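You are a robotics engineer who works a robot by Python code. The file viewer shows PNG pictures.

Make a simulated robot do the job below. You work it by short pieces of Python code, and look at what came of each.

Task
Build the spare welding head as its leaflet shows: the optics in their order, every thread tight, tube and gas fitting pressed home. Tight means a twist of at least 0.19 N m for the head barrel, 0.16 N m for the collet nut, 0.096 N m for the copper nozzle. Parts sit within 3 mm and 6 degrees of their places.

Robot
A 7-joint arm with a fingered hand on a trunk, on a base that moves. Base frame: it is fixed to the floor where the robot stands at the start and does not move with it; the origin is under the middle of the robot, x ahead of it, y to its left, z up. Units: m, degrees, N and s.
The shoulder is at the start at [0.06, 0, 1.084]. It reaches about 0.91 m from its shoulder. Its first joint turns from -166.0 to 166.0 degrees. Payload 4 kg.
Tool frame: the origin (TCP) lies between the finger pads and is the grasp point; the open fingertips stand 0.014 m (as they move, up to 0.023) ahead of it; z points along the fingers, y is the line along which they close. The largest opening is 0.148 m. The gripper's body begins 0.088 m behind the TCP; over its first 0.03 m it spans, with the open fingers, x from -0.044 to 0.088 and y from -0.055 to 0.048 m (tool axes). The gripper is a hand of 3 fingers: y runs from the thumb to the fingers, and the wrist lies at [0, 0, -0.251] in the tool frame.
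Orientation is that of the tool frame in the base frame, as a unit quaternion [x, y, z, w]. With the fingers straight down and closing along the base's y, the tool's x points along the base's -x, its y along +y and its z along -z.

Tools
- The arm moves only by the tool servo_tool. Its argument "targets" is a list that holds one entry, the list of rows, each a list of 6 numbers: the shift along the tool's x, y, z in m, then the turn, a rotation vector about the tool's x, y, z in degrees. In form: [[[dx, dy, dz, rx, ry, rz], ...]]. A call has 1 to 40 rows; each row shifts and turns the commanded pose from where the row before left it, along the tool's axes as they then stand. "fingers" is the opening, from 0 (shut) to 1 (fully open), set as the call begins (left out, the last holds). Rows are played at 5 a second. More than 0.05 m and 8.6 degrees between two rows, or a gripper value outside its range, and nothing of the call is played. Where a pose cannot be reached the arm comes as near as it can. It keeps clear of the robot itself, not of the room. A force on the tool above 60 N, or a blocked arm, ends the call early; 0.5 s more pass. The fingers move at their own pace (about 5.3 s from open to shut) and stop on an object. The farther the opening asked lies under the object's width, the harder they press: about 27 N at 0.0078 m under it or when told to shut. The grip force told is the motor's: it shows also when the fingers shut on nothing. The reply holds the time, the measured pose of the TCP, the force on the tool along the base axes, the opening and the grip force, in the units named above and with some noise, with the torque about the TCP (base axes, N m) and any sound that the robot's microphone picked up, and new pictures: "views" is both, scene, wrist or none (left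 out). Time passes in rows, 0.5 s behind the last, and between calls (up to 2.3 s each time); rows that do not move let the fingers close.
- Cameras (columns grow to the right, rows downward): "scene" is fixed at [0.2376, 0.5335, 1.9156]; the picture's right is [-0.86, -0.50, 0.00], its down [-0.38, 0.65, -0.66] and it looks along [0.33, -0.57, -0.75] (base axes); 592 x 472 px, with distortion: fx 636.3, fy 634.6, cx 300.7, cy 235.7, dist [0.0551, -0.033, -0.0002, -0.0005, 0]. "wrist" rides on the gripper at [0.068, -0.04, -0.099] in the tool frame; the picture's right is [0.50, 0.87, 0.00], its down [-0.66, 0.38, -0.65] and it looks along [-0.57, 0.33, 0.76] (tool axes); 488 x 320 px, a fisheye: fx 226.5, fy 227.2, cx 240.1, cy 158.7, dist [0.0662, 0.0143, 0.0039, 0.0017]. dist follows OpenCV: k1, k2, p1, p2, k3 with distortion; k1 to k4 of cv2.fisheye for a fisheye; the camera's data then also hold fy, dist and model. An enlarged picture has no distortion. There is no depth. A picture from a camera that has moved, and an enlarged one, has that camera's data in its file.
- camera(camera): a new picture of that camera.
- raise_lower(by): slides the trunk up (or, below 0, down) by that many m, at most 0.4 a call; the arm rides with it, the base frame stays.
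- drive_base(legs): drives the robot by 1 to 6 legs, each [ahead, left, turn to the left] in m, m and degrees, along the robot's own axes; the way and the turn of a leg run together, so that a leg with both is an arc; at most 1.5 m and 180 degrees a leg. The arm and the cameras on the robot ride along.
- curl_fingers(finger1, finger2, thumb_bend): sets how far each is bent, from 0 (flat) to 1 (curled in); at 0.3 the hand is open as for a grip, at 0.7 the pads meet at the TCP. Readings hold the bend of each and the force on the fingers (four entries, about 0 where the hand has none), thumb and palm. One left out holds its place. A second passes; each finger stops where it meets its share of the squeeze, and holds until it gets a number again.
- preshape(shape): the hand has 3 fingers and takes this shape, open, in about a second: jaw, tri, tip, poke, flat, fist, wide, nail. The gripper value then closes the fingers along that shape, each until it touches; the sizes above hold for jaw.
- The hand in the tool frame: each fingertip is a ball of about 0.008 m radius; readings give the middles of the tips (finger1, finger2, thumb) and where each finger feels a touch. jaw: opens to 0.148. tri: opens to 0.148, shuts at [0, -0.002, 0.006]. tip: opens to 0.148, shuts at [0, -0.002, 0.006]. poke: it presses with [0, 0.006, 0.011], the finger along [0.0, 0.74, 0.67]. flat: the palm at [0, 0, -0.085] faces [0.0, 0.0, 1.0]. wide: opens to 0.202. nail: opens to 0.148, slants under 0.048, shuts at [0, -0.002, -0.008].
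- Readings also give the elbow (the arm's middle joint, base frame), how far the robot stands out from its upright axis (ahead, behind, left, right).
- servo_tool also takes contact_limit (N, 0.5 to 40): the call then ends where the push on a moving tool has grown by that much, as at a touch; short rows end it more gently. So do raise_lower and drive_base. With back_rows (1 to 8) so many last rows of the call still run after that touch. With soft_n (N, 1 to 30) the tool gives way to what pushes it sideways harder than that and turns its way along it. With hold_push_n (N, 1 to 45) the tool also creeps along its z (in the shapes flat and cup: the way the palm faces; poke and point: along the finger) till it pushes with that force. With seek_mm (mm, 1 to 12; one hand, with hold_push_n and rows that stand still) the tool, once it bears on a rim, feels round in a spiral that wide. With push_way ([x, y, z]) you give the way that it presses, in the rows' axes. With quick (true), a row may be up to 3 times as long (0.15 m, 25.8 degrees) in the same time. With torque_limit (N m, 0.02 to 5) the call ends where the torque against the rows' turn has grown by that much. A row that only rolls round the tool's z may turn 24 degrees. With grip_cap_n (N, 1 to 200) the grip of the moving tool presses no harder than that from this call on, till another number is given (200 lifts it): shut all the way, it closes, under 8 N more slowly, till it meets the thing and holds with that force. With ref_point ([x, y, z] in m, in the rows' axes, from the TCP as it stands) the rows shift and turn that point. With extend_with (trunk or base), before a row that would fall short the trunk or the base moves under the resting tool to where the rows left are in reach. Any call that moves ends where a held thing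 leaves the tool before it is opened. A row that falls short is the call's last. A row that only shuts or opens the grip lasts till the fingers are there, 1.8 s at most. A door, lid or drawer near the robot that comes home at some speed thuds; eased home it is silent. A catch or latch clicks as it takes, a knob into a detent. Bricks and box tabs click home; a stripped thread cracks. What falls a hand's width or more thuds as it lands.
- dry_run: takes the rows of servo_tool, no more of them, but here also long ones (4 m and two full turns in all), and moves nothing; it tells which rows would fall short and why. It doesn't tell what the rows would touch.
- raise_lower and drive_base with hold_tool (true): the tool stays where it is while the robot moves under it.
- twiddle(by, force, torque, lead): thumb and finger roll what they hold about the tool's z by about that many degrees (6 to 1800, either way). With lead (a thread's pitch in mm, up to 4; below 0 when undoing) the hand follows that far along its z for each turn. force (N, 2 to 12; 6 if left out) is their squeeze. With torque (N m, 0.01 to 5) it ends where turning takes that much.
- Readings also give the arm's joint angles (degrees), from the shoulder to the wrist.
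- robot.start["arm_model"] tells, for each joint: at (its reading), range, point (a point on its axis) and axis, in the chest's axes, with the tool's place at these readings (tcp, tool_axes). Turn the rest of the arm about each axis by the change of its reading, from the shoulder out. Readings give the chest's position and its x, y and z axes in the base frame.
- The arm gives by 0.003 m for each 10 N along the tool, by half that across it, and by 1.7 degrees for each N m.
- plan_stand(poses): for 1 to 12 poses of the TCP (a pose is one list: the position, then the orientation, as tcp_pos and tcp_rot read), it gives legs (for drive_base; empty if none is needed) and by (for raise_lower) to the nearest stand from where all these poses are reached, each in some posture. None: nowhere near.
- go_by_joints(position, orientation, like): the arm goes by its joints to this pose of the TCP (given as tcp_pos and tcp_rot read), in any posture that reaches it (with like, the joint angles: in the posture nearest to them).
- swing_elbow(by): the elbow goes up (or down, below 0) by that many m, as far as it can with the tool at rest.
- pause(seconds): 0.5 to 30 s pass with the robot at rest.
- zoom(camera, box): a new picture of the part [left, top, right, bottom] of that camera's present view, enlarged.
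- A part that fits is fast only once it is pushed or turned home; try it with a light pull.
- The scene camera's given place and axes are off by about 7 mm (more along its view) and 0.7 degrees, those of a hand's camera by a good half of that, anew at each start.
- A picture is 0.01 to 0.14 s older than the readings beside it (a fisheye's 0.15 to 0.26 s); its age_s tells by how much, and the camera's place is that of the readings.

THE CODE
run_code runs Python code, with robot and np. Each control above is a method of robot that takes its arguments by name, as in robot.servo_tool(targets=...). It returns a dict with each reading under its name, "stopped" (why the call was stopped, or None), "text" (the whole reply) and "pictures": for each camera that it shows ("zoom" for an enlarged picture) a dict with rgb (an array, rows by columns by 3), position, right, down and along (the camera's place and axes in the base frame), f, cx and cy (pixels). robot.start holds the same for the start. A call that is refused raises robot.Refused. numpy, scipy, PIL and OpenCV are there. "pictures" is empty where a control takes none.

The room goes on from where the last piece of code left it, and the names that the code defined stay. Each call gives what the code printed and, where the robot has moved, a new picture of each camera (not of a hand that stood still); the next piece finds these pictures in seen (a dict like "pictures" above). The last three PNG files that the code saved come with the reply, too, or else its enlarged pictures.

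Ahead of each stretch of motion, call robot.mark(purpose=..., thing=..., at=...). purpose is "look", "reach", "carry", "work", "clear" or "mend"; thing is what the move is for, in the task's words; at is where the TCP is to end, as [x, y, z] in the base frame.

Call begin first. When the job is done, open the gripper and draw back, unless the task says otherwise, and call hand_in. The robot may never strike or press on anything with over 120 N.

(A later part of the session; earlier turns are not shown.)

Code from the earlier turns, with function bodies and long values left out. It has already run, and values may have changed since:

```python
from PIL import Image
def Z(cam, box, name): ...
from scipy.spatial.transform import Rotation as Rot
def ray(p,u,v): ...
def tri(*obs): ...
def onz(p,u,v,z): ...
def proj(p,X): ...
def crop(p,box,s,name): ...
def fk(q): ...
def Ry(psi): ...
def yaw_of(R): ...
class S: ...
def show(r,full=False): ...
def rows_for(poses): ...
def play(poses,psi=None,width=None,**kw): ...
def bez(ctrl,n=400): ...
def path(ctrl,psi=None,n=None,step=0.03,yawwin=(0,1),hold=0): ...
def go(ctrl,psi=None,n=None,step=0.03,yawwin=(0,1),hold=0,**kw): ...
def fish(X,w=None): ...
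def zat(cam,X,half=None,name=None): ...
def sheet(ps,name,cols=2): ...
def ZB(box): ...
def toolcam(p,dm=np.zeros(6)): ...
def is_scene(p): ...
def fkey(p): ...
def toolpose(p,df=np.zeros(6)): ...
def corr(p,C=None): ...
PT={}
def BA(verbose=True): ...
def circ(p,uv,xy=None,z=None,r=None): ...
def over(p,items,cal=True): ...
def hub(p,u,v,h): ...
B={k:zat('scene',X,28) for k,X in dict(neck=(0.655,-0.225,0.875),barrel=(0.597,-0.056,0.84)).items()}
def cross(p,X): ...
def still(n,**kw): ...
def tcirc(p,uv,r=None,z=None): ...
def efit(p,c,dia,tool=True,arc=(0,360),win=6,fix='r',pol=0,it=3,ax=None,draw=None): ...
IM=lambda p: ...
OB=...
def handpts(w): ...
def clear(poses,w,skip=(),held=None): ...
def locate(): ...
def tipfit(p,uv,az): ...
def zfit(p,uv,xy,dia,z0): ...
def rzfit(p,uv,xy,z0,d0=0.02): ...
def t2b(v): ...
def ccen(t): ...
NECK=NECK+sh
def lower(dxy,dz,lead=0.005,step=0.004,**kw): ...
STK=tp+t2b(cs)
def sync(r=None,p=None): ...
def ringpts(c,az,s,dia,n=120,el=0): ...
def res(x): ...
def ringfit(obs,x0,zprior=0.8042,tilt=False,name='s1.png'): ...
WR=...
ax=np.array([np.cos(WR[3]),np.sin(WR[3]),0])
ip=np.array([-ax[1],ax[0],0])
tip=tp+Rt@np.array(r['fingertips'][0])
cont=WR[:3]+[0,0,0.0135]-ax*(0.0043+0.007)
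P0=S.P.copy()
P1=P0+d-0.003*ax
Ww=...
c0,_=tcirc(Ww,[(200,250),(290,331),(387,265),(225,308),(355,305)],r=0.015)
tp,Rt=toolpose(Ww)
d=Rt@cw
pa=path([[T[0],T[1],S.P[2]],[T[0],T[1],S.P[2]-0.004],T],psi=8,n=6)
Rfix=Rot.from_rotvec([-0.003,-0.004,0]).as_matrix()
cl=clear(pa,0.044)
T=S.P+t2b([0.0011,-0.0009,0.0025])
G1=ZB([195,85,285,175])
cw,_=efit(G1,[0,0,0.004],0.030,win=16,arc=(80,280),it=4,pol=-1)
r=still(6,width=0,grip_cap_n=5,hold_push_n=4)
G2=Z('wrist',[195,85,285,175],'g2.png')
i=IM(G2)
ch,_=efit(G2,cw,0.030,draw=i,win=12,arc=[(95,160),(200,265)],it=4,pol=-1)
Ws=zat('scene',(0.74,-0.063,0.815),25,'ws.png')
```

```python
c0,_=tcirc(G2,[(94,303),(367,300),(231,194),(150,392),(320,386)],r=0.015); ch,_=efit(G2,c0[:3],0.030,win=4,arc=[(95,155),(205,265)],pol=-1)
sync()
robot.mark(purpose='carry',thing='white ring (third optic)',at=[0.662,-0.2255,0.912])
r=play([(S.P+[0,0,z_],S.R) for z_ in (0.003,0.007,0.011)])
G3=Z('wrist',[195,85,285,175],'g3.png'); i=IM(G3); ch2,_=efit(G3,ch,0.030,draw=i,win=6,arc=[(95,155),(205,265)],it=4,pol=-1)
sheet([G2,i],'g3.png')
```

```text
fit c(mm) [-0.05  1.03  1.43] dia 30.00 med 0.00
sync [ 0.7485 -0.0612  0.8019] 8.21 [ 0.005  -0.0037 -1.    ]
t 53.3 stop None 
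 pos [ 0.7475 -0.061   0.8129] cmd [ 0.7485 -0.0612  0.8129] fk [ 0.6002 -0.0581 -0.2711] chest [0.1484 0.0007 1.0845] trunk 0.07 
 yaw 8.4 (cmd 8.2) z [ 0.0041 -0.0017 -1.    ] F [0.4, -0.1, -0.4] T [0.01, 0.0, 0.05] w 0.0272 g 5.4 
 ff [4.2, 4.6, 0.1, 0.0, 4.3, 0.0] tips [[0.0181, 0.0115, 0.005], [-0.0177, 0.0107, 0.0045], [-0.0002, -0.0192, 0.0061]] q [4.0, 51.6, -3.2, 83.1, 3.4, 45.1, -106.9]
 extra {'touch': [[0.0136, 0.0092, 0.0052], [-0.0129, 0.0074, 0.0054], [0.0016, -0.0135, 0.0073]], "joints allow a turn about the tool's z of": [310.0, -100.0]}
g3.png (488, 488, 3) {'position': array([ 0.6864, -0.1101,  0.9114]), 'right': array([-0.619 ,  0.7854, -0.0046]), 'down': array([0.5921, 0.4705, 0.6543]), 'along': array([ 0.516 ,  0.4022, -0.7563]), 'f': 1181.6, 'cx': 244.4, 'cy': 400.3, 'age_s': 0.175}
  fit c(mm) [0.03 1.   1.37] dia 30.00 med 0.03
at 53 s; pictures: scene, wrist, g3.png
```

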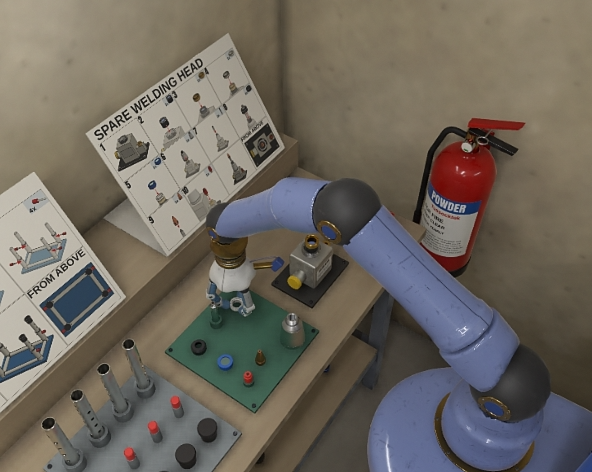

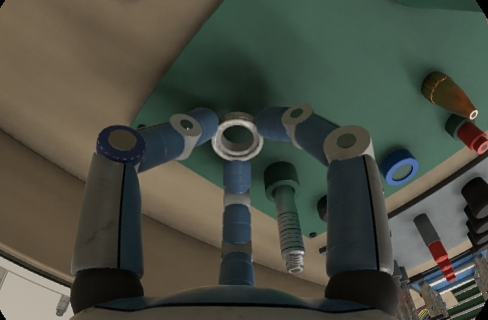

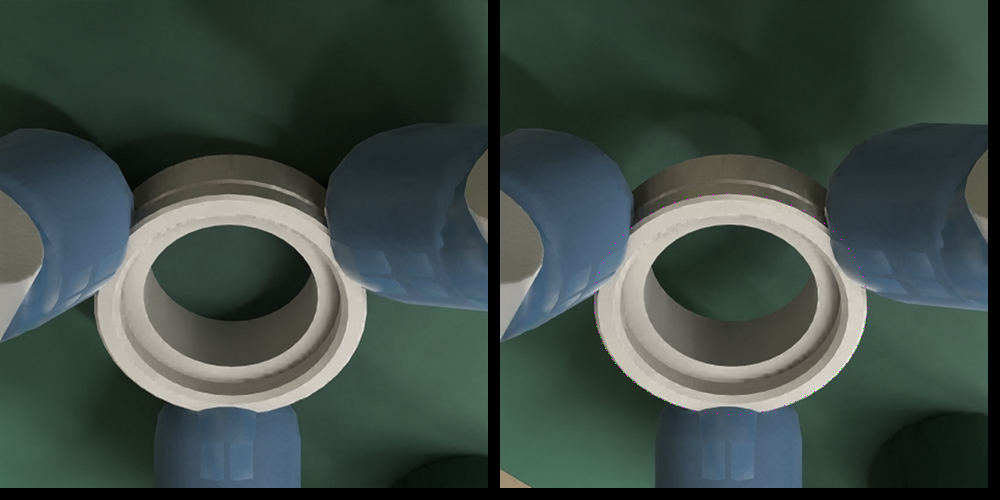

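```python
ch=ch2
tx=STK[:2]-(Ry(0)@np.array([ch[0],ch[1],0]))[:2]
pa=path([S.P+[0,-0.002,0.09],[0.72,-0.12,0.955],[tx[0],tx[1],0.97],[tx[0],tx[1],0.925]],psi=0,step=0.03,hold=1)
cl=clear(pa,0.027,held=(0.015,0.013)); print(len(pa),cl)
if min(cl.values())>4:
    r=play(pa,psi=0)
    N1=Z('wrist',[190,70,290,170],'n1.png'); N1s=zat('scene',(0.655,-0.225,0.905),30,'n1s.png')
    if not r['stopped']:
        tp=locate(); Rt=toolpose(N1)[1]; i=IM(N1); ch,_=efit(N1,ch,0.030,draw=i,win=5,arc=[(95,155),(205,265)],it=4)
        ct=Rt.T@(STK-tp); print('target in tool',ct*1e3); ct2,_=efit(N1,ct,0.030,fix='',arc=[(145,215),(-50,50)],win=4,draw=i)
        i.resize((976,976),Image.LANCZOS).save('n1.png')
```

```text
15 {'tube': np.float64(13.2), 'stack': np.float64(7.9)}
t 56.6 stop None 
 pos [ 0.6616 -0.2248  0.9238] cmd [ 0.6616 -0.2254  0.925 ] fk [ 0.5128 -0.2244 -0.161 ] chest [0.1483 0.0006 1.0847] trunk 0.07 
 yaw -0.3 (cmd 0.0) z [-0.004  0.002 -1.   ] F [0.6, 0.4, -0.2] T [0.01, 0.03, -0.01] w 0.0266 g 5.1 
 ff [4.1, 4.2, 0.0, 0.1, 4.1, 0.1] tips [[0.0194, 0.0109, 0.0052], [-0.0171, 0.0116, 0.0055], [-0.0002, -0.0192, 0.0061]] q [21.4, 35.6, -7.0, 91.2, 5.1, 53.7, -120.0]
 extra {'touch': [[0.0133, 0.0084, 0.0067], [-0.013, 0.0066, 0.0064], [0.0013, -0.0139, 0.0059]], "joints allow a turn about the tool's z of": [330.0, -100.0]}
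n1.png (488, 488, 3) {'position': array([ 0.5926, -0.2659,  1.0224]), 'right': array([-0.4946,  0.8691,  0.0032]), 'down': array([0.6598, 0.3731, 0.6523]), 'along': array([ 0.5657,  0.3247, -0.758 ]), 'f': 1047.1, 'cx': 244.3, 'cy': 433.3, 'age_s': 0.18}
  fit c(mm) [ 655.95 -282.29  836.92] dia 21.32 med 0.01
  tcp by port [ 0.6611 -0.2254  0.9219]
  fit c(mm) [-0.92  1.76  2.9 ] dia 30.00 med 0.00
target in tool [-0.5369  1.0376 20.322 ]
  fit c(mm) [-0.21  0.88 20.32] dia 30.00 med 0.06
at 57 s; pictures: scene, wrist, n1s.png, n1.png
```

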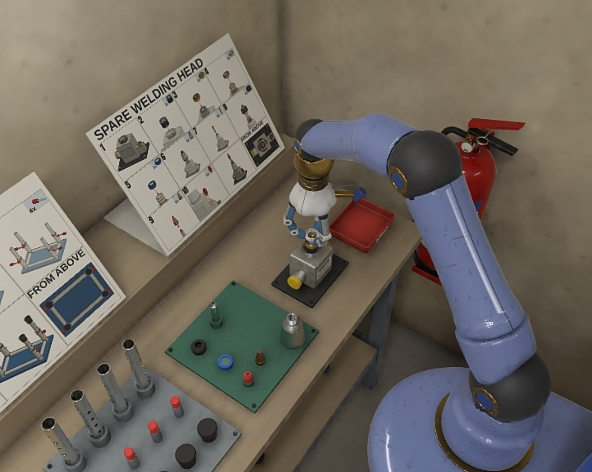

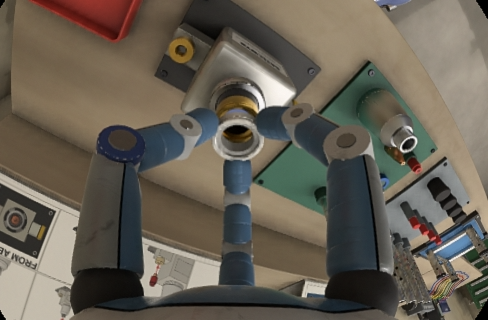

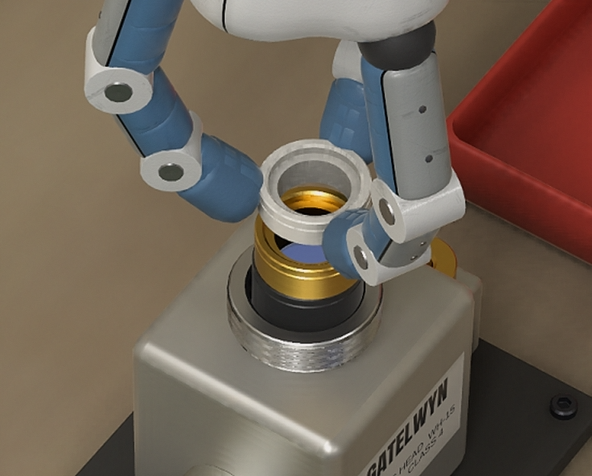

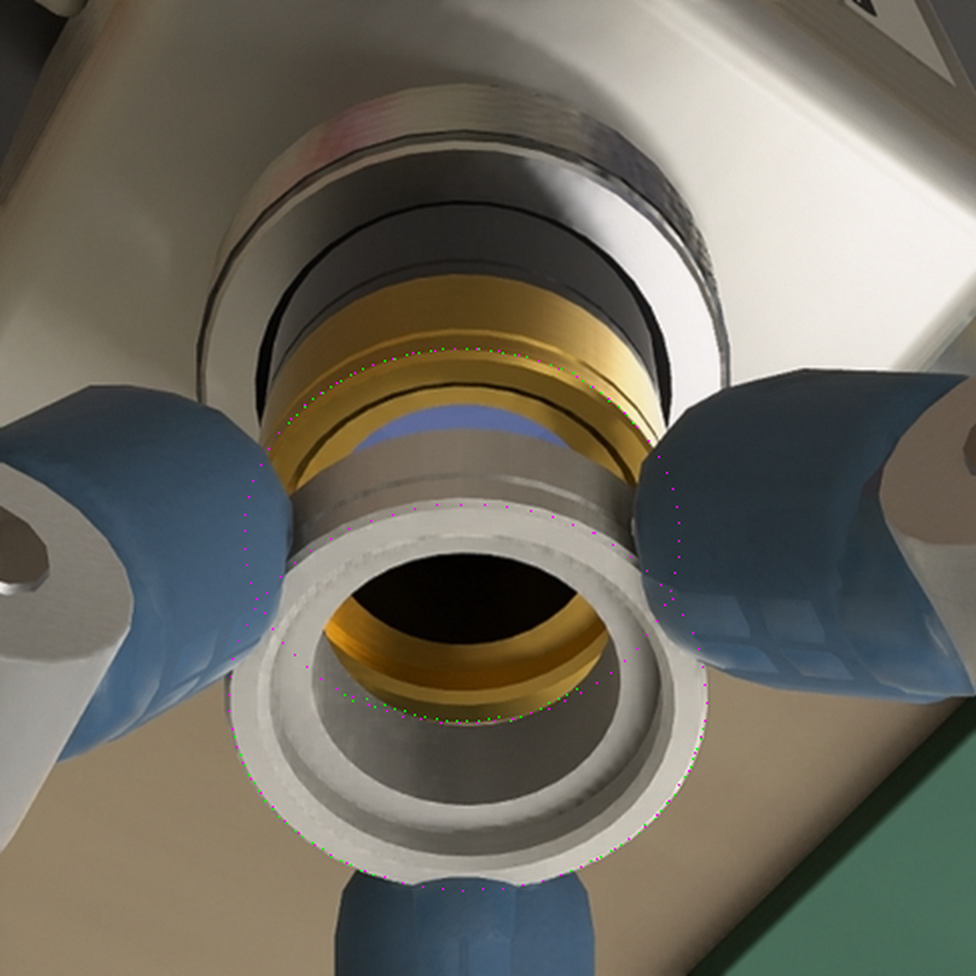

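```python
r=lower([-0.0003,-0.0003],0.012,lead=0.004,contact_limit=4)
N1=Z('wrist',[190,70,290,170],'n1.png'); N1s=zat('scene',(0.655,-0.225,0.905),30,'n1s.png')
tp=locate(); i=IM(N1); ch,_=efit(N1,[0.00005,0.0012,0.0014],0.030,draw=i,win=6,arc=[(95,155),(205,265)],it=4); i.save('n1.png')
print('ring centre in base',tp+t2b(ch),'stack',STK)
```

```text
t 57.9 stop None 
 pos [ 0.6609 -0.2257  0.9115] cmd [ 0.6619 -0.2257  0.913 ] fk [ 0.5144 -0.2237 -0.1714] chest [0.1482 0.0007 1.0848] trunk 0.07 
 yaw -0.3 (cmd 0.0) z [-0.004  0.002 -1.   ] F [-0.2, 0.2, 1.3] T [0.02, 0.02, 0.01] w 0.0272 g 4.6 
 ff [4.1, 4.5, 0.0, 0.0, 4.3, 0.0] tips [[0.0194, 0.0109, 0.0052], [-0.0183, 0.0103, 0.0048], [-0.0002, -0.0192, 0.0061]] q [21.4, 36.6, -6.8, 91.5, 5.2, 52.3, -119.9]
 extra {'touch': [[0.0123, 0.0083, 0.0054], [-0.0127, 0.008, 0.0052], [0.0018, -0.0139, 0.006]], "joints allow a turn about the tool's z of": [330.0, -100.0]}
n1.png (488, 488, 3) {'position': array([ 0.5924, -0.2639,  1.0128]), 'right': array([-0.4952,  0.8688,  0.0044]), 'down': array([0.6596, 0.3727, 0.6528]), 'along': array([ 0.5655,  0.3261, -0.7576]), 'f': 1047.1, 'cx': 244.3, 'cy': 433.3, 'age_s': 0.175}
  fit c(mm) [ 655.43 -280.04  836.65] dia 21.32 med 0.01
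  tcp by port [ 0.6614 -0.2255  0.9127]
  fit c(mm) [-0.83  1.69  2.72] dia 30.00 med 0.03
ring centre in base [ 0.6622 -0.2238  0.9099] stack [ 0.6615 -0.2244  0.9016]
at 58 s; pictures: scene, wrist, n1s.png, n1.png
```

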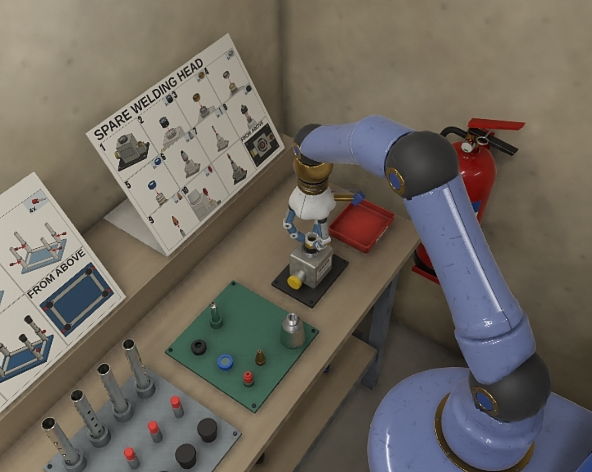

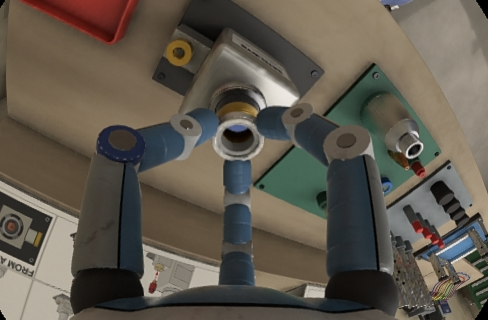

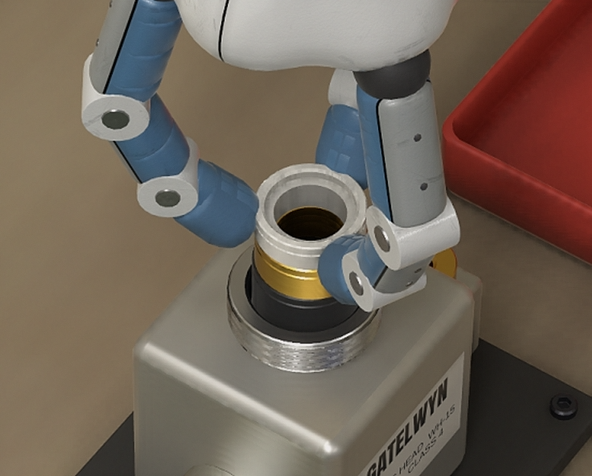

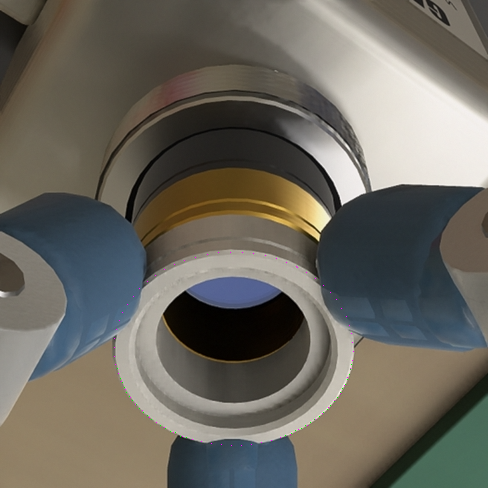

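```python
sync(p=tp)
OB['stack']=(NECK[0],NECK[1],[(0.015,0.911)])
robot.mark(purpose='clear',thing='white ring (third optic)',at=[float(x) for x in S.P])
r=still(1,width=0.042)
N1=Z('wrist',[190,70,290,170],'n1.png'); tp=locate(); i=IM(N1); cs,_=efit(N1,[-0.0003,0.0012,0.003],0.030,win=8,arc=(80,280),it=4,draw=i); i.save('n1.png'); STK2=tp+t2b(cs); print('white top',STK2)
Bs=zat('scene',(0.686,0.058,0.81),25); print('blue by scene',efit(Bs,PT['blue'],0.03,tool=False,fix='z',arc=(80,280),win=6)[0],PT['blue'])
bx,by=PT['blue'][:2]
pa=path([S.P+[0,0,0.05],[0.665,-0.17,0.97],[bx,by,0.95],[bx,by,0.823]],psi=-10,step=0.04,hold=1)
cl=clear(pa[2:],0.043); print(len(pa),cl,clear([(np.array([bx,by,0.804]),Ry(-10))],0.043))
if min(cl.values())>4 and STK2[2]<0.9112:
    robot.mark(purpose='reach',thing='blue protective window (fourth optic)',at=[float(bx),float(by),0.804])
    r=play(pa,psi=-10)
    G1=Z('wrist',[185,60,295,170],'g1.png'); print(toolpose(G1)[0])
    i=IM(G1); cw,_=efit(G1,[0,0,0.020],0.030,draw=i,win=16,arc=(75,285),it=4,pol=-1); i.save('g1.png')
    N1s=zat('scene',(0.655,-0.225,0.905),22,'n1s.png')
```

```text
sync [ 0.6614 -0.2255  0.9127] -0.36 [-0.003   0.0022 -1.    ]
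t 59.2 stop None 
 pos [ 0.6608 -0.2256  0.9111] cmd [ 0.6614 -0.2255  0.9127] fk [ 0.5134 -0.2232 -0.1727] chest [0.1483 0.0006 1.0847] trunk 0.07 
 yaw -0.3 (cmd -0.4) z [-0.004  0.002 -1.   ] F [-0.1, 0.5, -1.1] T [0.0, 0.01, 0.0] w 0.0416 g 0.1 
 ff [0.0, 0.0, 0.0, 0.0, 0.0, 0.0] tips [[0.0246, 0.0137, 0.0055], [-0.025, 0.0133, 0.0058], [-0.0002, -0.0295, 0.0056]] q [21.4, 36.7, -6.8, 91.6, 5.2, 52.3, -119.9]
 extra {'mean force': [0.04, -0.12, 0.56], "joints allow a turn about the tool's z of": [330.0, -100.0]}
n1.png (488, 488, 3) {'position': array([ 0.5924, -0.2639,  1.0124]), 'right': array([-0.4952,  0.8688,  0.0048]), 'down': array([0.6599, 0.3726, 0.6525]), 'along': array([ 0.5651,  0.3263, -0.7578]), 'f': 1047.1, 'cx': 244.3, 'cy': 433.3, 'age_s': 0.171}
  fit c(mm) [ 655.34 -280.09  837.05] dia 21.32 med 0.01
  tcp by port [ 0.6614 -0.2254  0.9118]
  fit c(mm) [ 2.57 -0.07  1.05] dia 30.00 med 0.22
white top [ 0.6588 -0.2255  0.9108]
  fit c(mm) [693.04  63.24 803.18] dia 30.00 med 0.05
blue by scene [0.693  0.0632 0.8032] [0.693  0.0628 0.8032]
15 {'red': np.float64(14.5), 'nut': np.float64(17.5), 'blue': np.float64(10.7), 'stack': np.float64(20.1)} {'nozzle': np.float64(26.6), 'red': np.float64(10.7), 'nut': np.float64(5.4), 'blue': np.float64(5.1)}
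t 62.5 stop None 
 pos [0.6933 0.064  0.8222] cmd [0.693  0.0628 0.823 ] fk [ 0.5436  0.0658 -0.2623] chest [0.1482 0.0008 1.084 ] trunk 0.07 
 yaw -9.5 (cmd -10.0) z [-0.0022 -0.0018 -1.    ] F [0.0, -0.4, -0.8] T [0.04, -0.01, 0.0] w 0.042 g 0.1 
 ff [0.0, 0.0, 0.0, 0.1, 0.0, 0.1] tips [[0.0247, 0.0148, 0.0067], [-0.025, 0.0133, 0.0058], [-0.0002, -0.0295, 0.0056]] q [-11.3, 43.7, -4.7, 97.9, 5.0, 38.7, -76.6]
 extra {"joints allow a turn about the tool's z of": [290.0, -140.0]}
g1.png (488, 488, 3) {'position': array([0.6195, 0.0359, 0.9207]), 'right': array([-0.3481,  0.9375, -0.0018]), 'down': array([0.7099, 0.2647, 0.6527]), 'along': array([ 0.6124,  0.2259, -0.7576]), 'f': 938.1, 'cx': 244.3, 'cy': 438.3, 'age_s': 0.176}
[0.6934 0.0632 0.8213]
  fit c(mm) [-0.67  0.04 19.31] dia 30.00 med 0.04
at 62 s; pictures: scene, wrist, n1.png, g1.png, n1s.png
```

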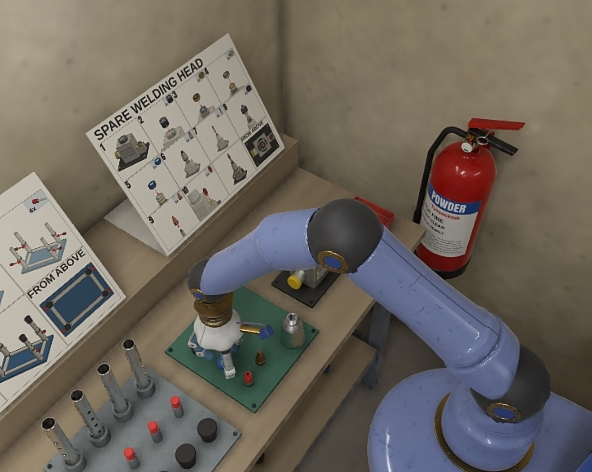

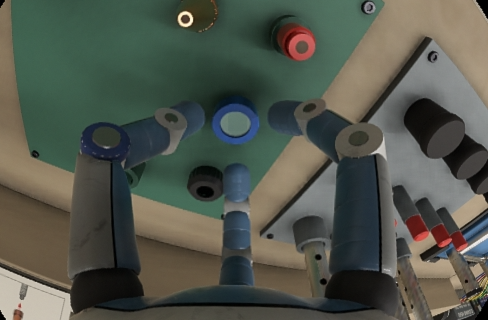

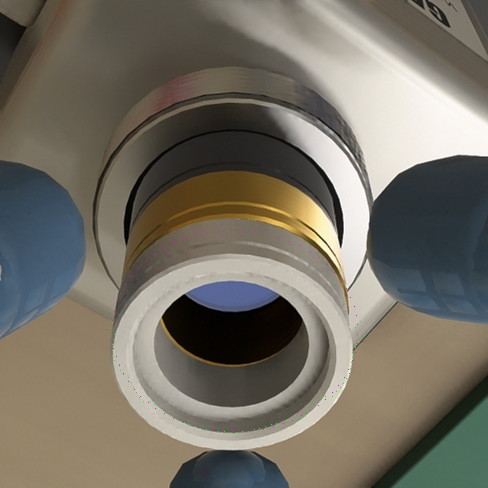

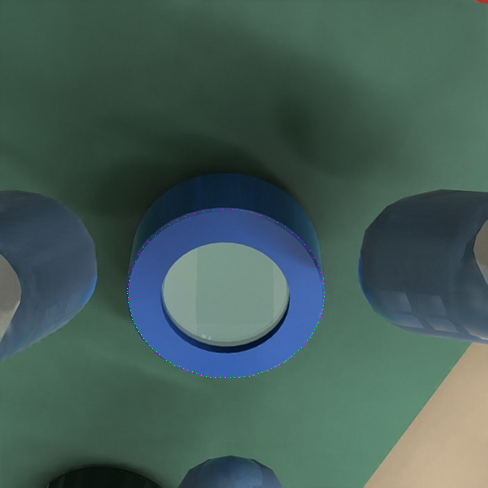

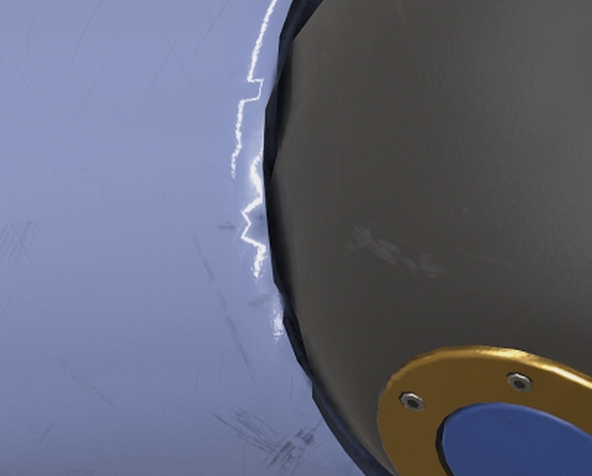

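```python
c0,_=tcirc(N1,[(111,350),(355,350),(233,451),(233,253)],r=0.015); cs,_=efit(N1,c0[:3],0.030,win=3,arc=(80,280)); STK2=tp+toolpose(N1)[1]@cs; print('white top',STK2)
zw=zfit(G1,[(227,173)],cw,0.03,0.03); print('wall bottom',zw)
dz=(zw+3)/1e3-0.0148
T=S.P+t2b([cw[0],cw[1],dz]); pa=path([[T[0],T[1],S.P[2]-0.005],T],n=4); print(dz,clear(pa,0.042))
r=play(pa)
if r['contact_force'][2]<6:
    r=still(3,width=0,grip_cap_n=6); print(ccen(r['fingertips']))
G2=Z('wrist',[195,85,285,175],'g2.png'); i=IM(G2); ch,_=efit(G2,[0.0,0,cw[2]-dz],0.030,draw=i,win=14,arc=[(90,160),(200,270)],it=4,pol=-1); i.save('g2.png')
```

```text
fit c(mm) [-1.09  1.56  1.98] dia 30.00 med 0.04
white top [ 0.6625 -0.2238  0.9099]
wall bottom 31.23
0.019430000000000003 {'nozzle': np.float64(27.2), 'red': np.float64(11.3), 'nut': np.float64(4.8), 'blue': np.float64(4.6)}
t 63.7 stop None 
 pos [0.6931 0.0629 0.8027] cmd [0.6937 0.0627 0.8036] fk [ 0.5441  0.065  -0.2804] chest [0.1483 0.0007 1.084 ] trunk 0.07 
 yaw -9.5 (cmd -10.0) z [-0.0022 -0.0018 -1.    ] F [0.8, 0.8, 1.2] T [0.0, 0.0, 0.01] w 0.0419 g 0.0 
 ff [0.5, 0.0, 0.0, 0.1, 0.1, 0.1] tips [[0.0247, 0.0148, 0.0067], [-0.025, 0.0133, 0.0058], [-0.0002, -0.0295, 0.0056]] q [-10.9, 45.9, -4.3, 97.7, 5.0, 36.6, -76.8]
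 extra {'touch': [[0.0243, 0.0151, 0.0148], None, None], "joints allow a turn about the tool's z of": [290.0, -140.0]}
t 65.2 stop None 
 pos [0.6931 0.063  0.8024] cmd [0.6937 0.0627 0.8036] fk [ 0.5432  0.0649 -0.2808] chest [0.1483 0.0007 1.084 ] trunk 0.07 
 yaw -9.5 (cmd -10.0) z [-0.0022 -0.0018 -1.    ] F [0.4, -0.3, -0.1] T [0.01, -0.02, 0.01] w 0.026 g 5.9 
 ff [5.3, 5.1, 0.0, 0.0, 5.2, 0.0] tips [[0.0184, 0.0095, 0.0044], [-0.0188, 0.0105, 0.0063], [0.0001, -0.0185, 0.0058]] q [-10.9, 45.9, -4.3, 97.8, 5.0, 36.6, -76.8]
 extra {'mean force': [-0.09, -0.11, 0.56], 'touch': [[0.0125, 0.008, 0.0051], [-0.0131, 0.0072, 0.0061], [0.0003, -0.0132, 0.0064]], "joints allow a turn about the tool's z of": [290.0, -140.0]}
[-0.42  1.82 20.33]
g2.png (488, 488, 3) {'position': array([0.6197, 0.035 , 0.9023]), 'right': array([-0.3487,  0.9373, -0.0019]), 'down': array([0.7097, 0.2654, 0.6526]), 'along': array([ 0.6121,  0.2262, -0.7577]), 'f': 1181.6, 'cx': 244.4, 'cy': 400.3, 'age_s': 0.183}
  fit c(mm) [-7.76  4.63  7.58] dia 30.00 med 0.06
at 65 s; pictures: scene, wrist, g2.png
```

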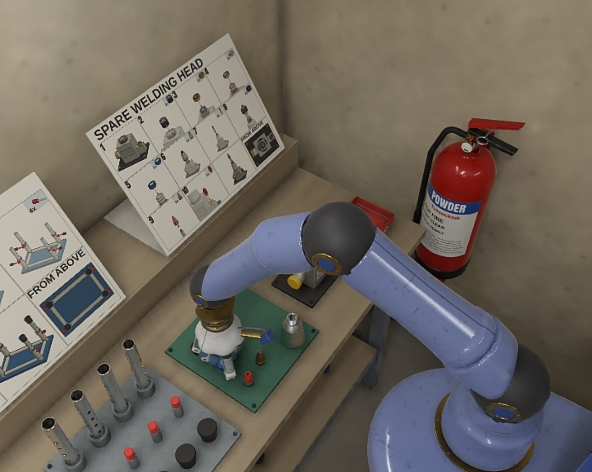

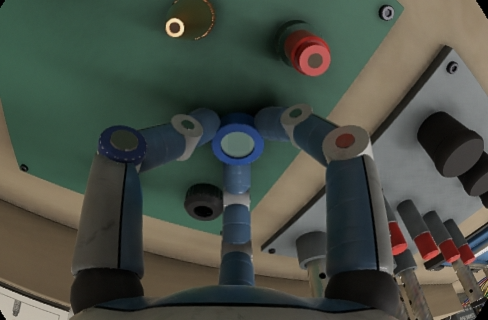

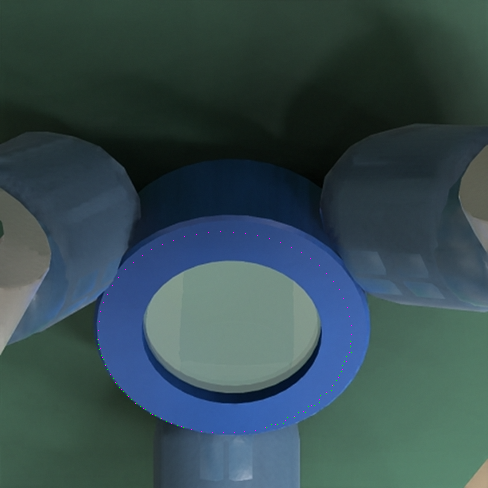

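```python
c0,_=tcirc(G2,[(96,322),(370,322),(233,435),(233,215)],r=0.015); ch,_=efit(G2,c0[:3],0.030,win=3,arc=(80,280))
A7={k:zat('wrist',PT[k]-[0,0,0.012],38) for k in ['nozzle','red','nut']}
sync(); del OB['blue']
tx=STK2[:2]-(Ry(0)@np.array([ch[0],ch[1],0]))[:2]
pa=path([S.P+[0,0,0.12],[0.685,-0.02,0.97],[tx[0],tx[1],0.99],[tx[0],tx[1],0.936]],psi=0,step=0.035,hold=1)
cl=clear(pa,0.027,held=(0.015,0.015)); print(len(pa),cl)
if min(cl.values())>4:
    robot.mark(purpose='carry',thing='blue protective window (fourth optic)',at=[float(tx[0]),float(tx[1]),0.921])
    r=play(pa,psi=0)
    N1=Z('wrist',[190,70,290,170],'n1.png'); N1s=zat('scene',(0.655,-0.225,0.915),30,'n1s.png')
    if not r['stopped']:
        tp=locate(); Rt=toolpose(N1)[1]; i=IM(N1); ch,_=efit(N1,ch,0.030,draw=i,win=4,arc=(80,280),it=4)
        ct=Rt.T@(STK2-tp); print('target in tool',ct*1e3); ct2,_=efit(N1,ct,0.030,fix='',arc=[(-55,55)],win=4,draw=i)
        i.resize((976,976),Image.LANCZOS).save('n1.png')
```

```text
fit c(mm) [-1.22  2.   -0.44] dia 30.00 med 0.04
sync [0.693  0.0625 0.8031] -9.56 [-0.0018 -0.0021 -1.    ]
18 {'nozzle': np.float64(28.6), 'red': np.float64(11.1), 'nut': np.float64(9.4), 'stack': np.float64(10.0)}
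t 69.3 stop None 
 pos [ 0.6598 -0.226   0.9356] cmd [ 0.6613 -0.2258  0.936 ] fk [ 0.5134 -0.2237 -0.1493] chest [0.1483 0.0006 1.0848] trunk 0.07 
 yaw -0.3 (cmd 0.0) z [ 0.004  0.002 -1.   ] F [-0.2, -0.3, -0.2] T [0.06, -0.03, 0.02] w 0.0259 g 6.2 
 ff [5.0, 4.8, 0.0, 0.1, 5.3, 0.1] tips [[0.0184, 0.0095, 0.0044], [-0.0188, 0.0105, 0.0063], [0.0001, -0.0185, 0.0058]] q [21.7, 34.3, -6.5, 91.1, 4.7, 54.6, -119.8]
 extra {'touch': [[0.0129, 0.0065, 0.0045], [-0.0136, 0.0072, 0.0068], [0.0007, -0.0137, 0.0061]], "joints allow a turn about the tool's z of": [330.0, -100.0]}
n1.png (488, 488, 3) {'position': array([ 0.5908, -0.2654,  1.033 ]), 'right': array([-0.496 ,  0.8683,  0.0003]), 'down': array([0.655 , 0.3738, 0.6567]), 'along': array([ 0.5701,  0.3259, -0.7541]), 'f': 1047.1, 'cx': 244.3, 'cy': 433.3, 'age_s': 0.185}
  fit c(mm) [ 655.37 -280.87  836.34] dia 21.32 med 0.01
  tcp by port [ 0.6604 -0.2262  0.9336]
  fit c(mm) [-0.78  1.59 -0.86] dia 30.00 med 0.04
target in tool [-1.9782  2.3014 23.7388]
  fit c(mm) [-1.99  2.02 23.74] dia 30.00 med 0.04
at 69 s; pictures: scene, wrist, n1s.png, n1.png
```

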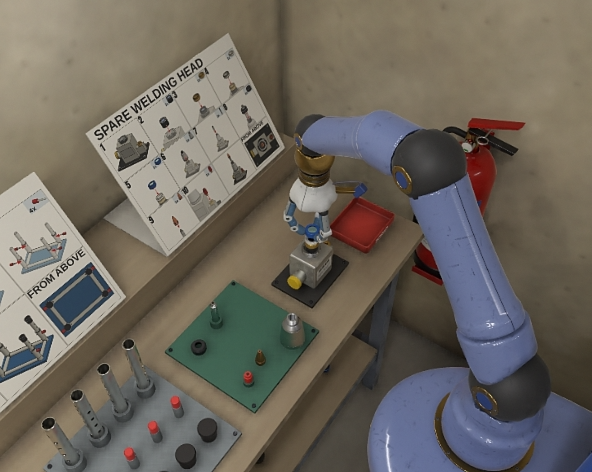

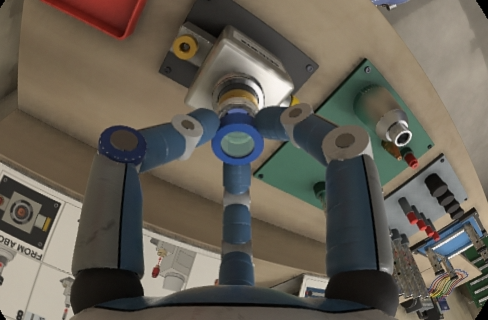

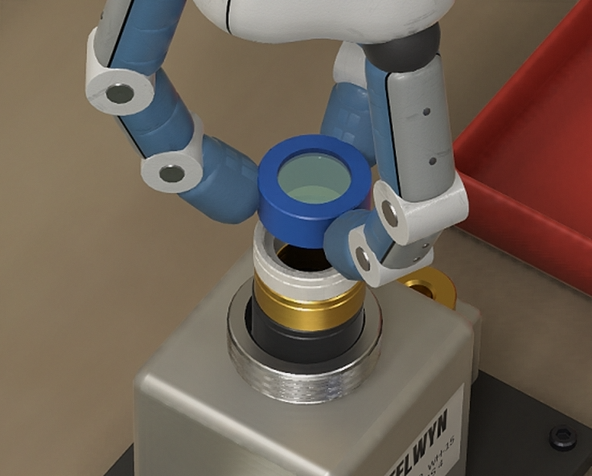

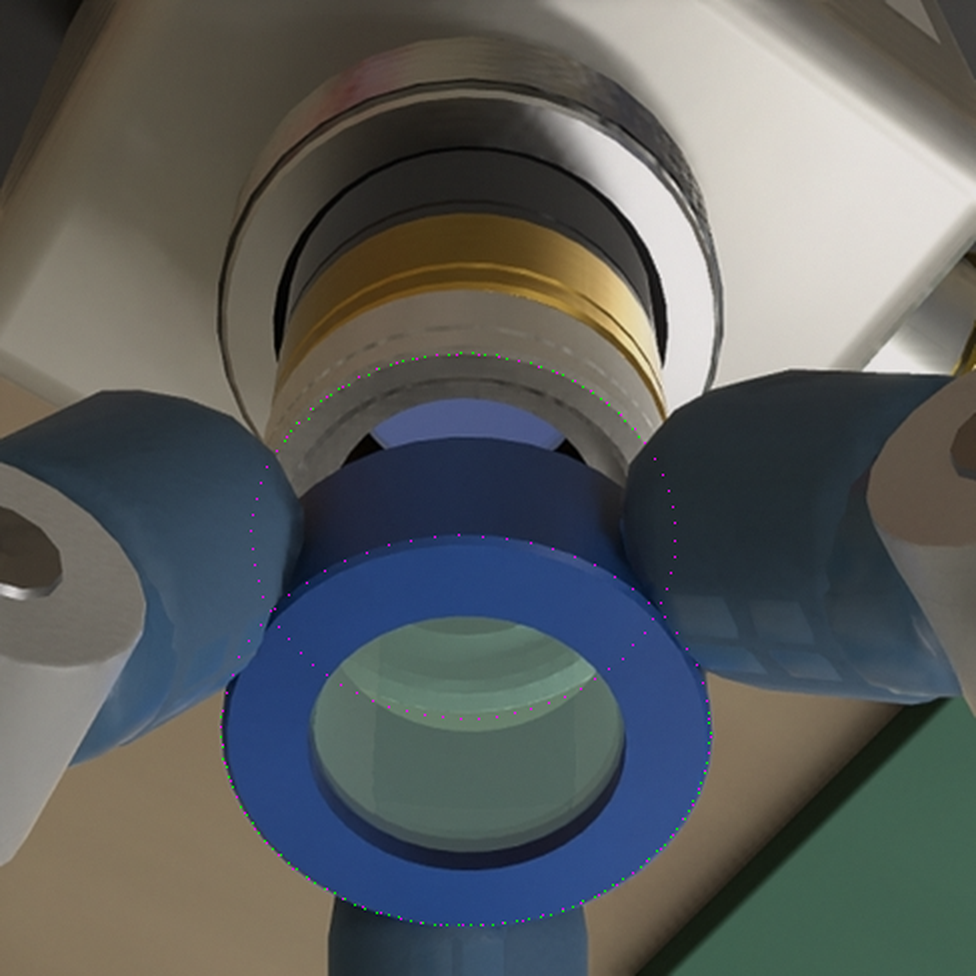

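```python
cbw,_=efit(N1,ch+[0,0,0.0119],0.030,fix='',arc=(-45,45),win=5)
dxy=(ct[:2]+ct2[:2])/2-(cbw[:2]+ch[:2])/2; print(dxy)
r=lower(dxy,0.0142,lead=0.004,contact_limit=4)
N1=Z('wrist',[190,70,290,170],'n1.png'); N1s=zat('scene',(0.655,-0.225,0.915),30,'n1s.png')
tp=locate(); i=IM(N1); ch,_=efit(N1,ch,0.030,draw=i,win=5,arc=(80,280),it=4); i.save('n1.png')
print('blue top in base',tp+t2b(ch),'stack',STK2)
```

```text
fit c(mm) [-1.03  1.72 11.04] dia 30.00 med 0.03
[-0.0011  0.0005]
t 70.7 stop None 
 pos [ 0.6595 -0.2247  0.9203] cmd [ 0.6623 -0.2253  0.9218] fk [ 0.5124 -0.2229 -0.1635] chest [0.1481 0.0007 1.0849] trunk 0.07 
 yaw -0.3 (cmd 0.0) z [ 0.004  0.002 -1.   ] F [-0.4, 0.5, 2.0] T [-0.02, 0.02, -0.01] w 0.0259 g 6.0 
 ff [5.3, 4.8, 0.1, 0.0, 5.4, 0.0] tips [[0.0184, 0.0095, 0.0044], [-0.0178, 0.0097, 0.0055], [0.0001, -0.0185, 0.0058]] q [21.8, 35.4, -6.3, 92.0, 4.8, 52.7, -119.8]
 extra {'touch': [[0.013, 0.0073, 0.0044], [-0.0128, 0.007, 0.0045], [0.0, -0.0145, 0.0061]], "joints allow a turn about the tool's z of": [330.0, -100.0]}
n1.png (488, 488, 3) {'position': array([ 0.5904, -0.264 ,  1.0219]), 'right': array([-0.4954,  0.8687, -0.0003]), 'down': array([0.655 , 0.3738, 0.6567]), 'along': array([ 0.5706,  0.325 , -0.7542]), 'f': 1047.1, 'cx': 244.3, 'cy': 433.3, 'age_s': 0.18}
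  fit c(mm) [ 655.23 -281.11  837.4 ] dia 21.32 med 0.01
  tcp by port [ 0.6602 -0.2247  0.9214]
  fit c(mm) [-0.77  1.57 -0.89] dia 30.00 med 0.03
blue top in base [ 0.661  -0.2231  0.9223] stack [ 0.6625 -0.2238  0.9099]
at 71 s; pictures: scene, wrist, n1s.png, n1.png
```

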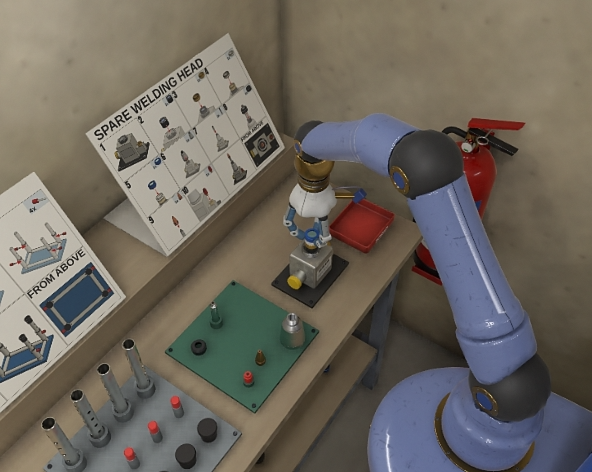

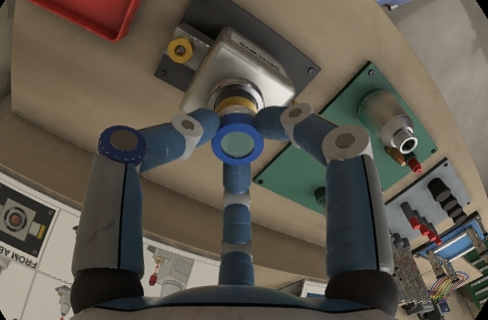

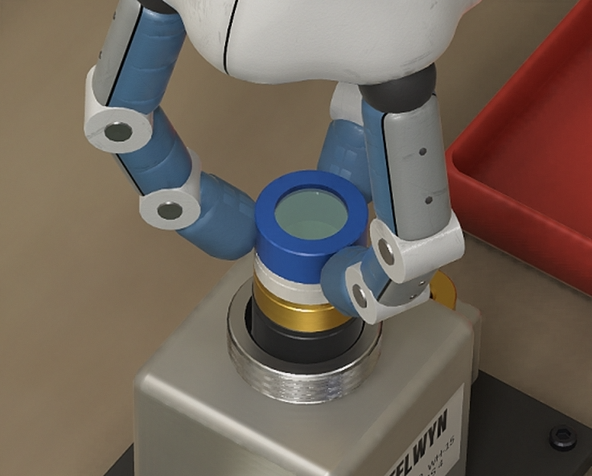

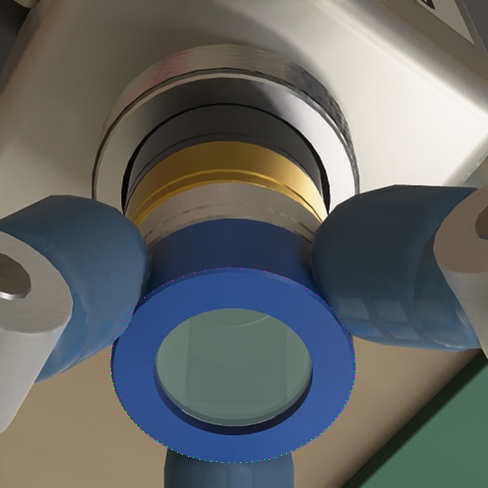

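```python
sync(p=tp+[0.0005,0,0])
OB['stack']=(NECK[0],NECK[1],[(0.015,0.923)])
robot.mark(purpose='clear',thing='blue protective window (fourth optic)',at=[float(x) for x in S.P])
r=still(1,width=0.042)
N1=Z('wrist',[190,70,290,170],'n1.png'); tp=locate(); i=IM(N1); cs,_=efit(N1,ch,0.030,win=6,arc=(80,280),it=4,draw=i); i.save('n1.png'); STK3=tp+t2b(cs); print('blue top',STK3)
Bs=zat('scene',(0.597,-0.056,0.84),28); Bw=zat('wrist',(0.6084,-0.0552,0.83),50)
bc=PT['barrel']; print(bc)
print('sh',circ(B['barrel'],[(202,195),(378,192),(291,271),(228,248),(355,245)],xy=np.r_[bc[:2],0.85]),'knurl top',circ(B['barrel'],[(186,325),(396,330),(296,394),(225,374),(360,374)],xy=np.r_[bc[:2],0.80]),'neck',circ(B['barrel'],[(241,140),(337,140),(289,99),(289,180)],xy=np.r_[bc[:2],0.87]),'bore',circ(B['barrel'],[(255,138),(323,138),(289,110),(289,166)],xy=np.r_[bc[:2],0.87]))
prof=[(0.054,0.7885),(0.054,0.7985),(0.042,0.8475),(0.022,0.8555),(0.022,0.8695)]
sheet([over(Bs,[(bc,prof)]),over(Bw,[(bc,prof)])],'s1.png')
```

```text
sync [ 0.6607 -0.2247  0.9214] -0.32 [ 0.0036  0.0016 -1.    ]
t 71.9 stop None 
 pos [ 0.6599 -0.2252  0.9216] cmd [ 0.6607 -0.2247  0.9214] fk [ 0.5128 -0.2232 -0.1635] chest [0.1483 0.0006 1.0848] trunk 0.07 
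 yaw -0.3 (cmd -0.3) z [ 0.004  0.002 -1.   ] F [-0.2, 0.3, 0.0] T [0.0, 0.02, 0.0] w 0.0423 g 0.0 
 ff [0.0, 0.0, 0.0, 0.1, 0.0, 0.1] tips [[0.0248, 0.0137, 0.0058], [-0.0244, 0.0142, 0.0058], [0.0004, -0.0287, 0.0061]] q [21.8, 35.4, -6.3, 92.0, 4.8, 52.6, -119.8]
 extra {'mean force': [-0.1, 0.09, 0.93], "joints allow a turn about the tool's z of": [330.0, -100.0]}
n1.png (488, 488, 3) {'position': array([ 0.5911, -0.2656,  1.0199]), 'right': array([-0.497 ,  0.8678, -0.0001]), 'down': array([0.6544, 0.375 , 0.6565]), 'along': array([ 0.5698,  0.3262, -0.7543]), 'f': 1047.1, 'cx': 244.3, 'cy': 433.3, 'age_s': 0.159}
  fit c(mm) [ 655.7  -282.32  836.55] dia 21.32 med 0.01
  tcp by port [ 0.6604 -0.2249  0.9203]
  fit c(mm) [-0.62  1.64 -2.23] dia 30.00 med 0.04
blue top [ 0.661  -0.2233  0.9225]
[ 0.6084 -0.0552  0.8696]
sh (array([ 0.6084, -0.0552,  0.8453,  0.0412]), 0.15) knurl top (array([ 0.6084, -0.0552,  0.7999,  0.053 ]), 0.17) neck (array([ 0.6084, -0.0552,  0.8689,  0.0222]), 0.06) bore (array([ 0.6084, -0.0552,  0.8695,  0.0156]), 0.1)
at 72 s; pictures: scene, wrist, n1.png, s1.png
```

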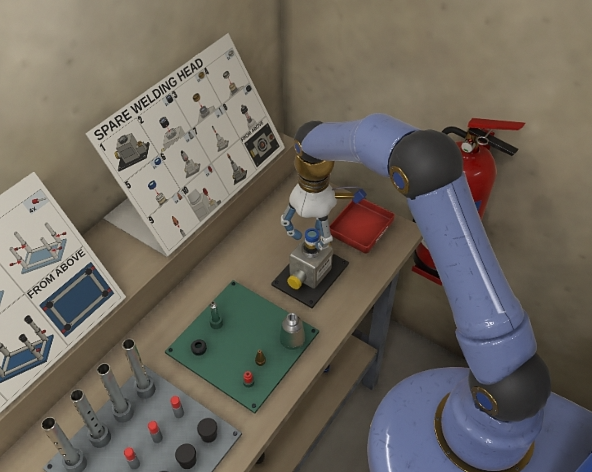

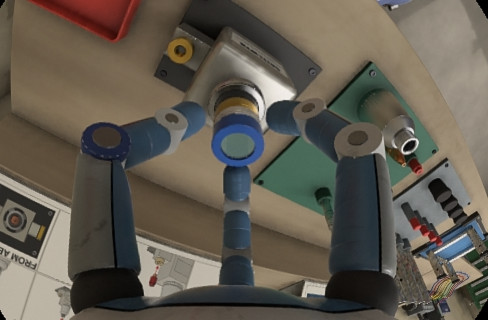

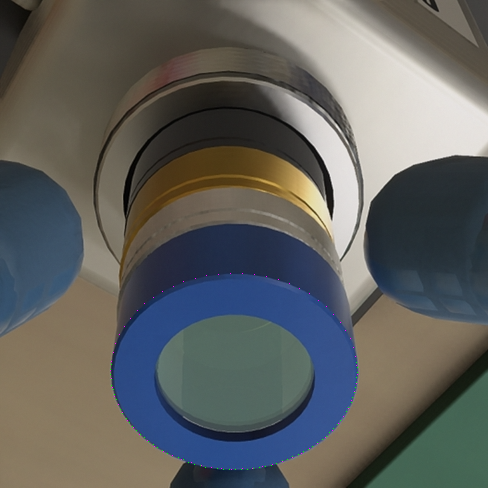

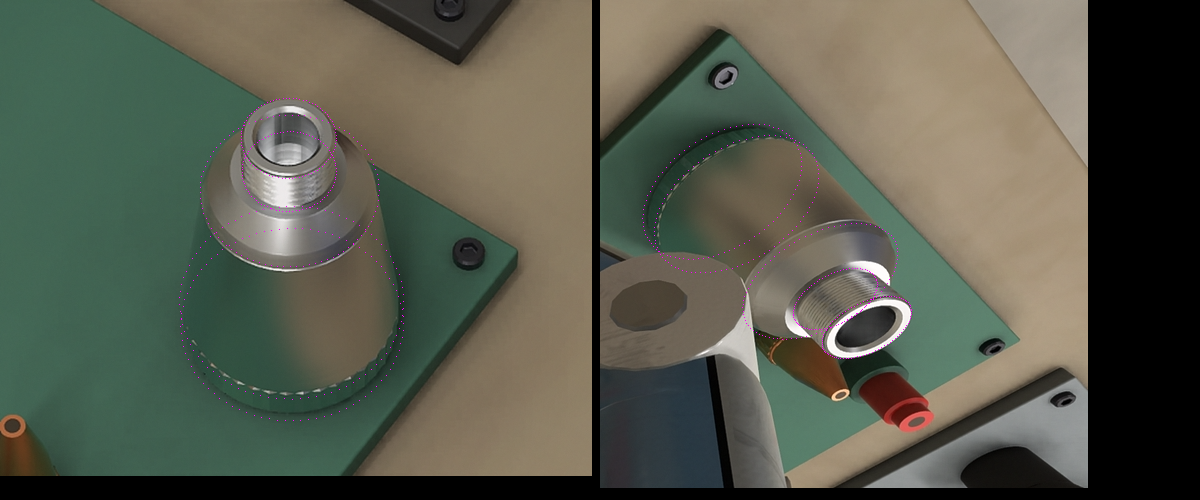

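```python
pa=path([S.P+[0,0,0.055],[0.65,-0.18,0.98],[bc[0],bc[1],0.98],[bc[0],bc[1],0.93],[bc[0],bc[1],0.8245]],psi=42,step=0.04,hold=1,yawwin=(0.1,0.85))
cl=clear(pa[2:],0.062); print(len(pa),cl)
if min(cl.values())>3:
    robot.mark(purpose='reach',thing='head barrel',at=[float(bc[0]),float(bc[1]),0.8245])
    r=play(pa,psi=42,width=0.062)
    G1=Z('wrist',[150,80,330,260],'g1.png'); print(toolpose(G1)[0])
    G2=zat('wrist',bc,40,'g2.png')
    N1s=zat('scene',(0.655,-0.225,0.915),22,'n1s.png')
```

```text
13 {'barrel': np.float64(5.0), 'nozzle': np.float64(15.7), 'stack': np.float64(22.6)}
t 74.8 stop None 
 pos [ 0.6095 -0.055   0.822 ] cmd [ 0.6084 -0.0552  0.8245] fk [ 0.4615 -0.0527 -0.2618] chest [0.1483 0.0007 1.0849] trunk 0.07 
 yaw 41.8 (cmd 42.0) z [-0.0007  0.0019 -1.    ] F [0.1, 0.4, -0.1] T [0.0, 0.03, -0.01] w 0.0621 g 0.0 
 ff [0.1, 0.0, 0.1, 0.1, 0.1, 0.0] tips [[0.0339, 0.0186, 0.0057], [-0.033, 0.0188, 0.0059], [0.0002, -0.0398, 0.0056]] q [10.8, 34.5, 3.8, 117.5, -4.1, 28.1, -136.2]
 extra {"joints allow a turn about the tool's z of": [360.0, -90.0]}
g1.png (488, 488, 3) {'position': array([ 0.5851, -0.1308,  0.9223]), 'right': array([-0.9501,  0.312 ,  0.0035]), 'down': array([0.2373, 0.7151, 0.6574]), 'along': array([ 0.2026,  0.6255, -0.7535]), 'f': 555.8, 'cx': 244.1, 'cy': 210.9, 'age_s': 0.182}
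[ 0.6095 -0.0553  0.8234]
at 75 s; pictures: scene, wrist, g1.png, g2.png, n1s.png
```

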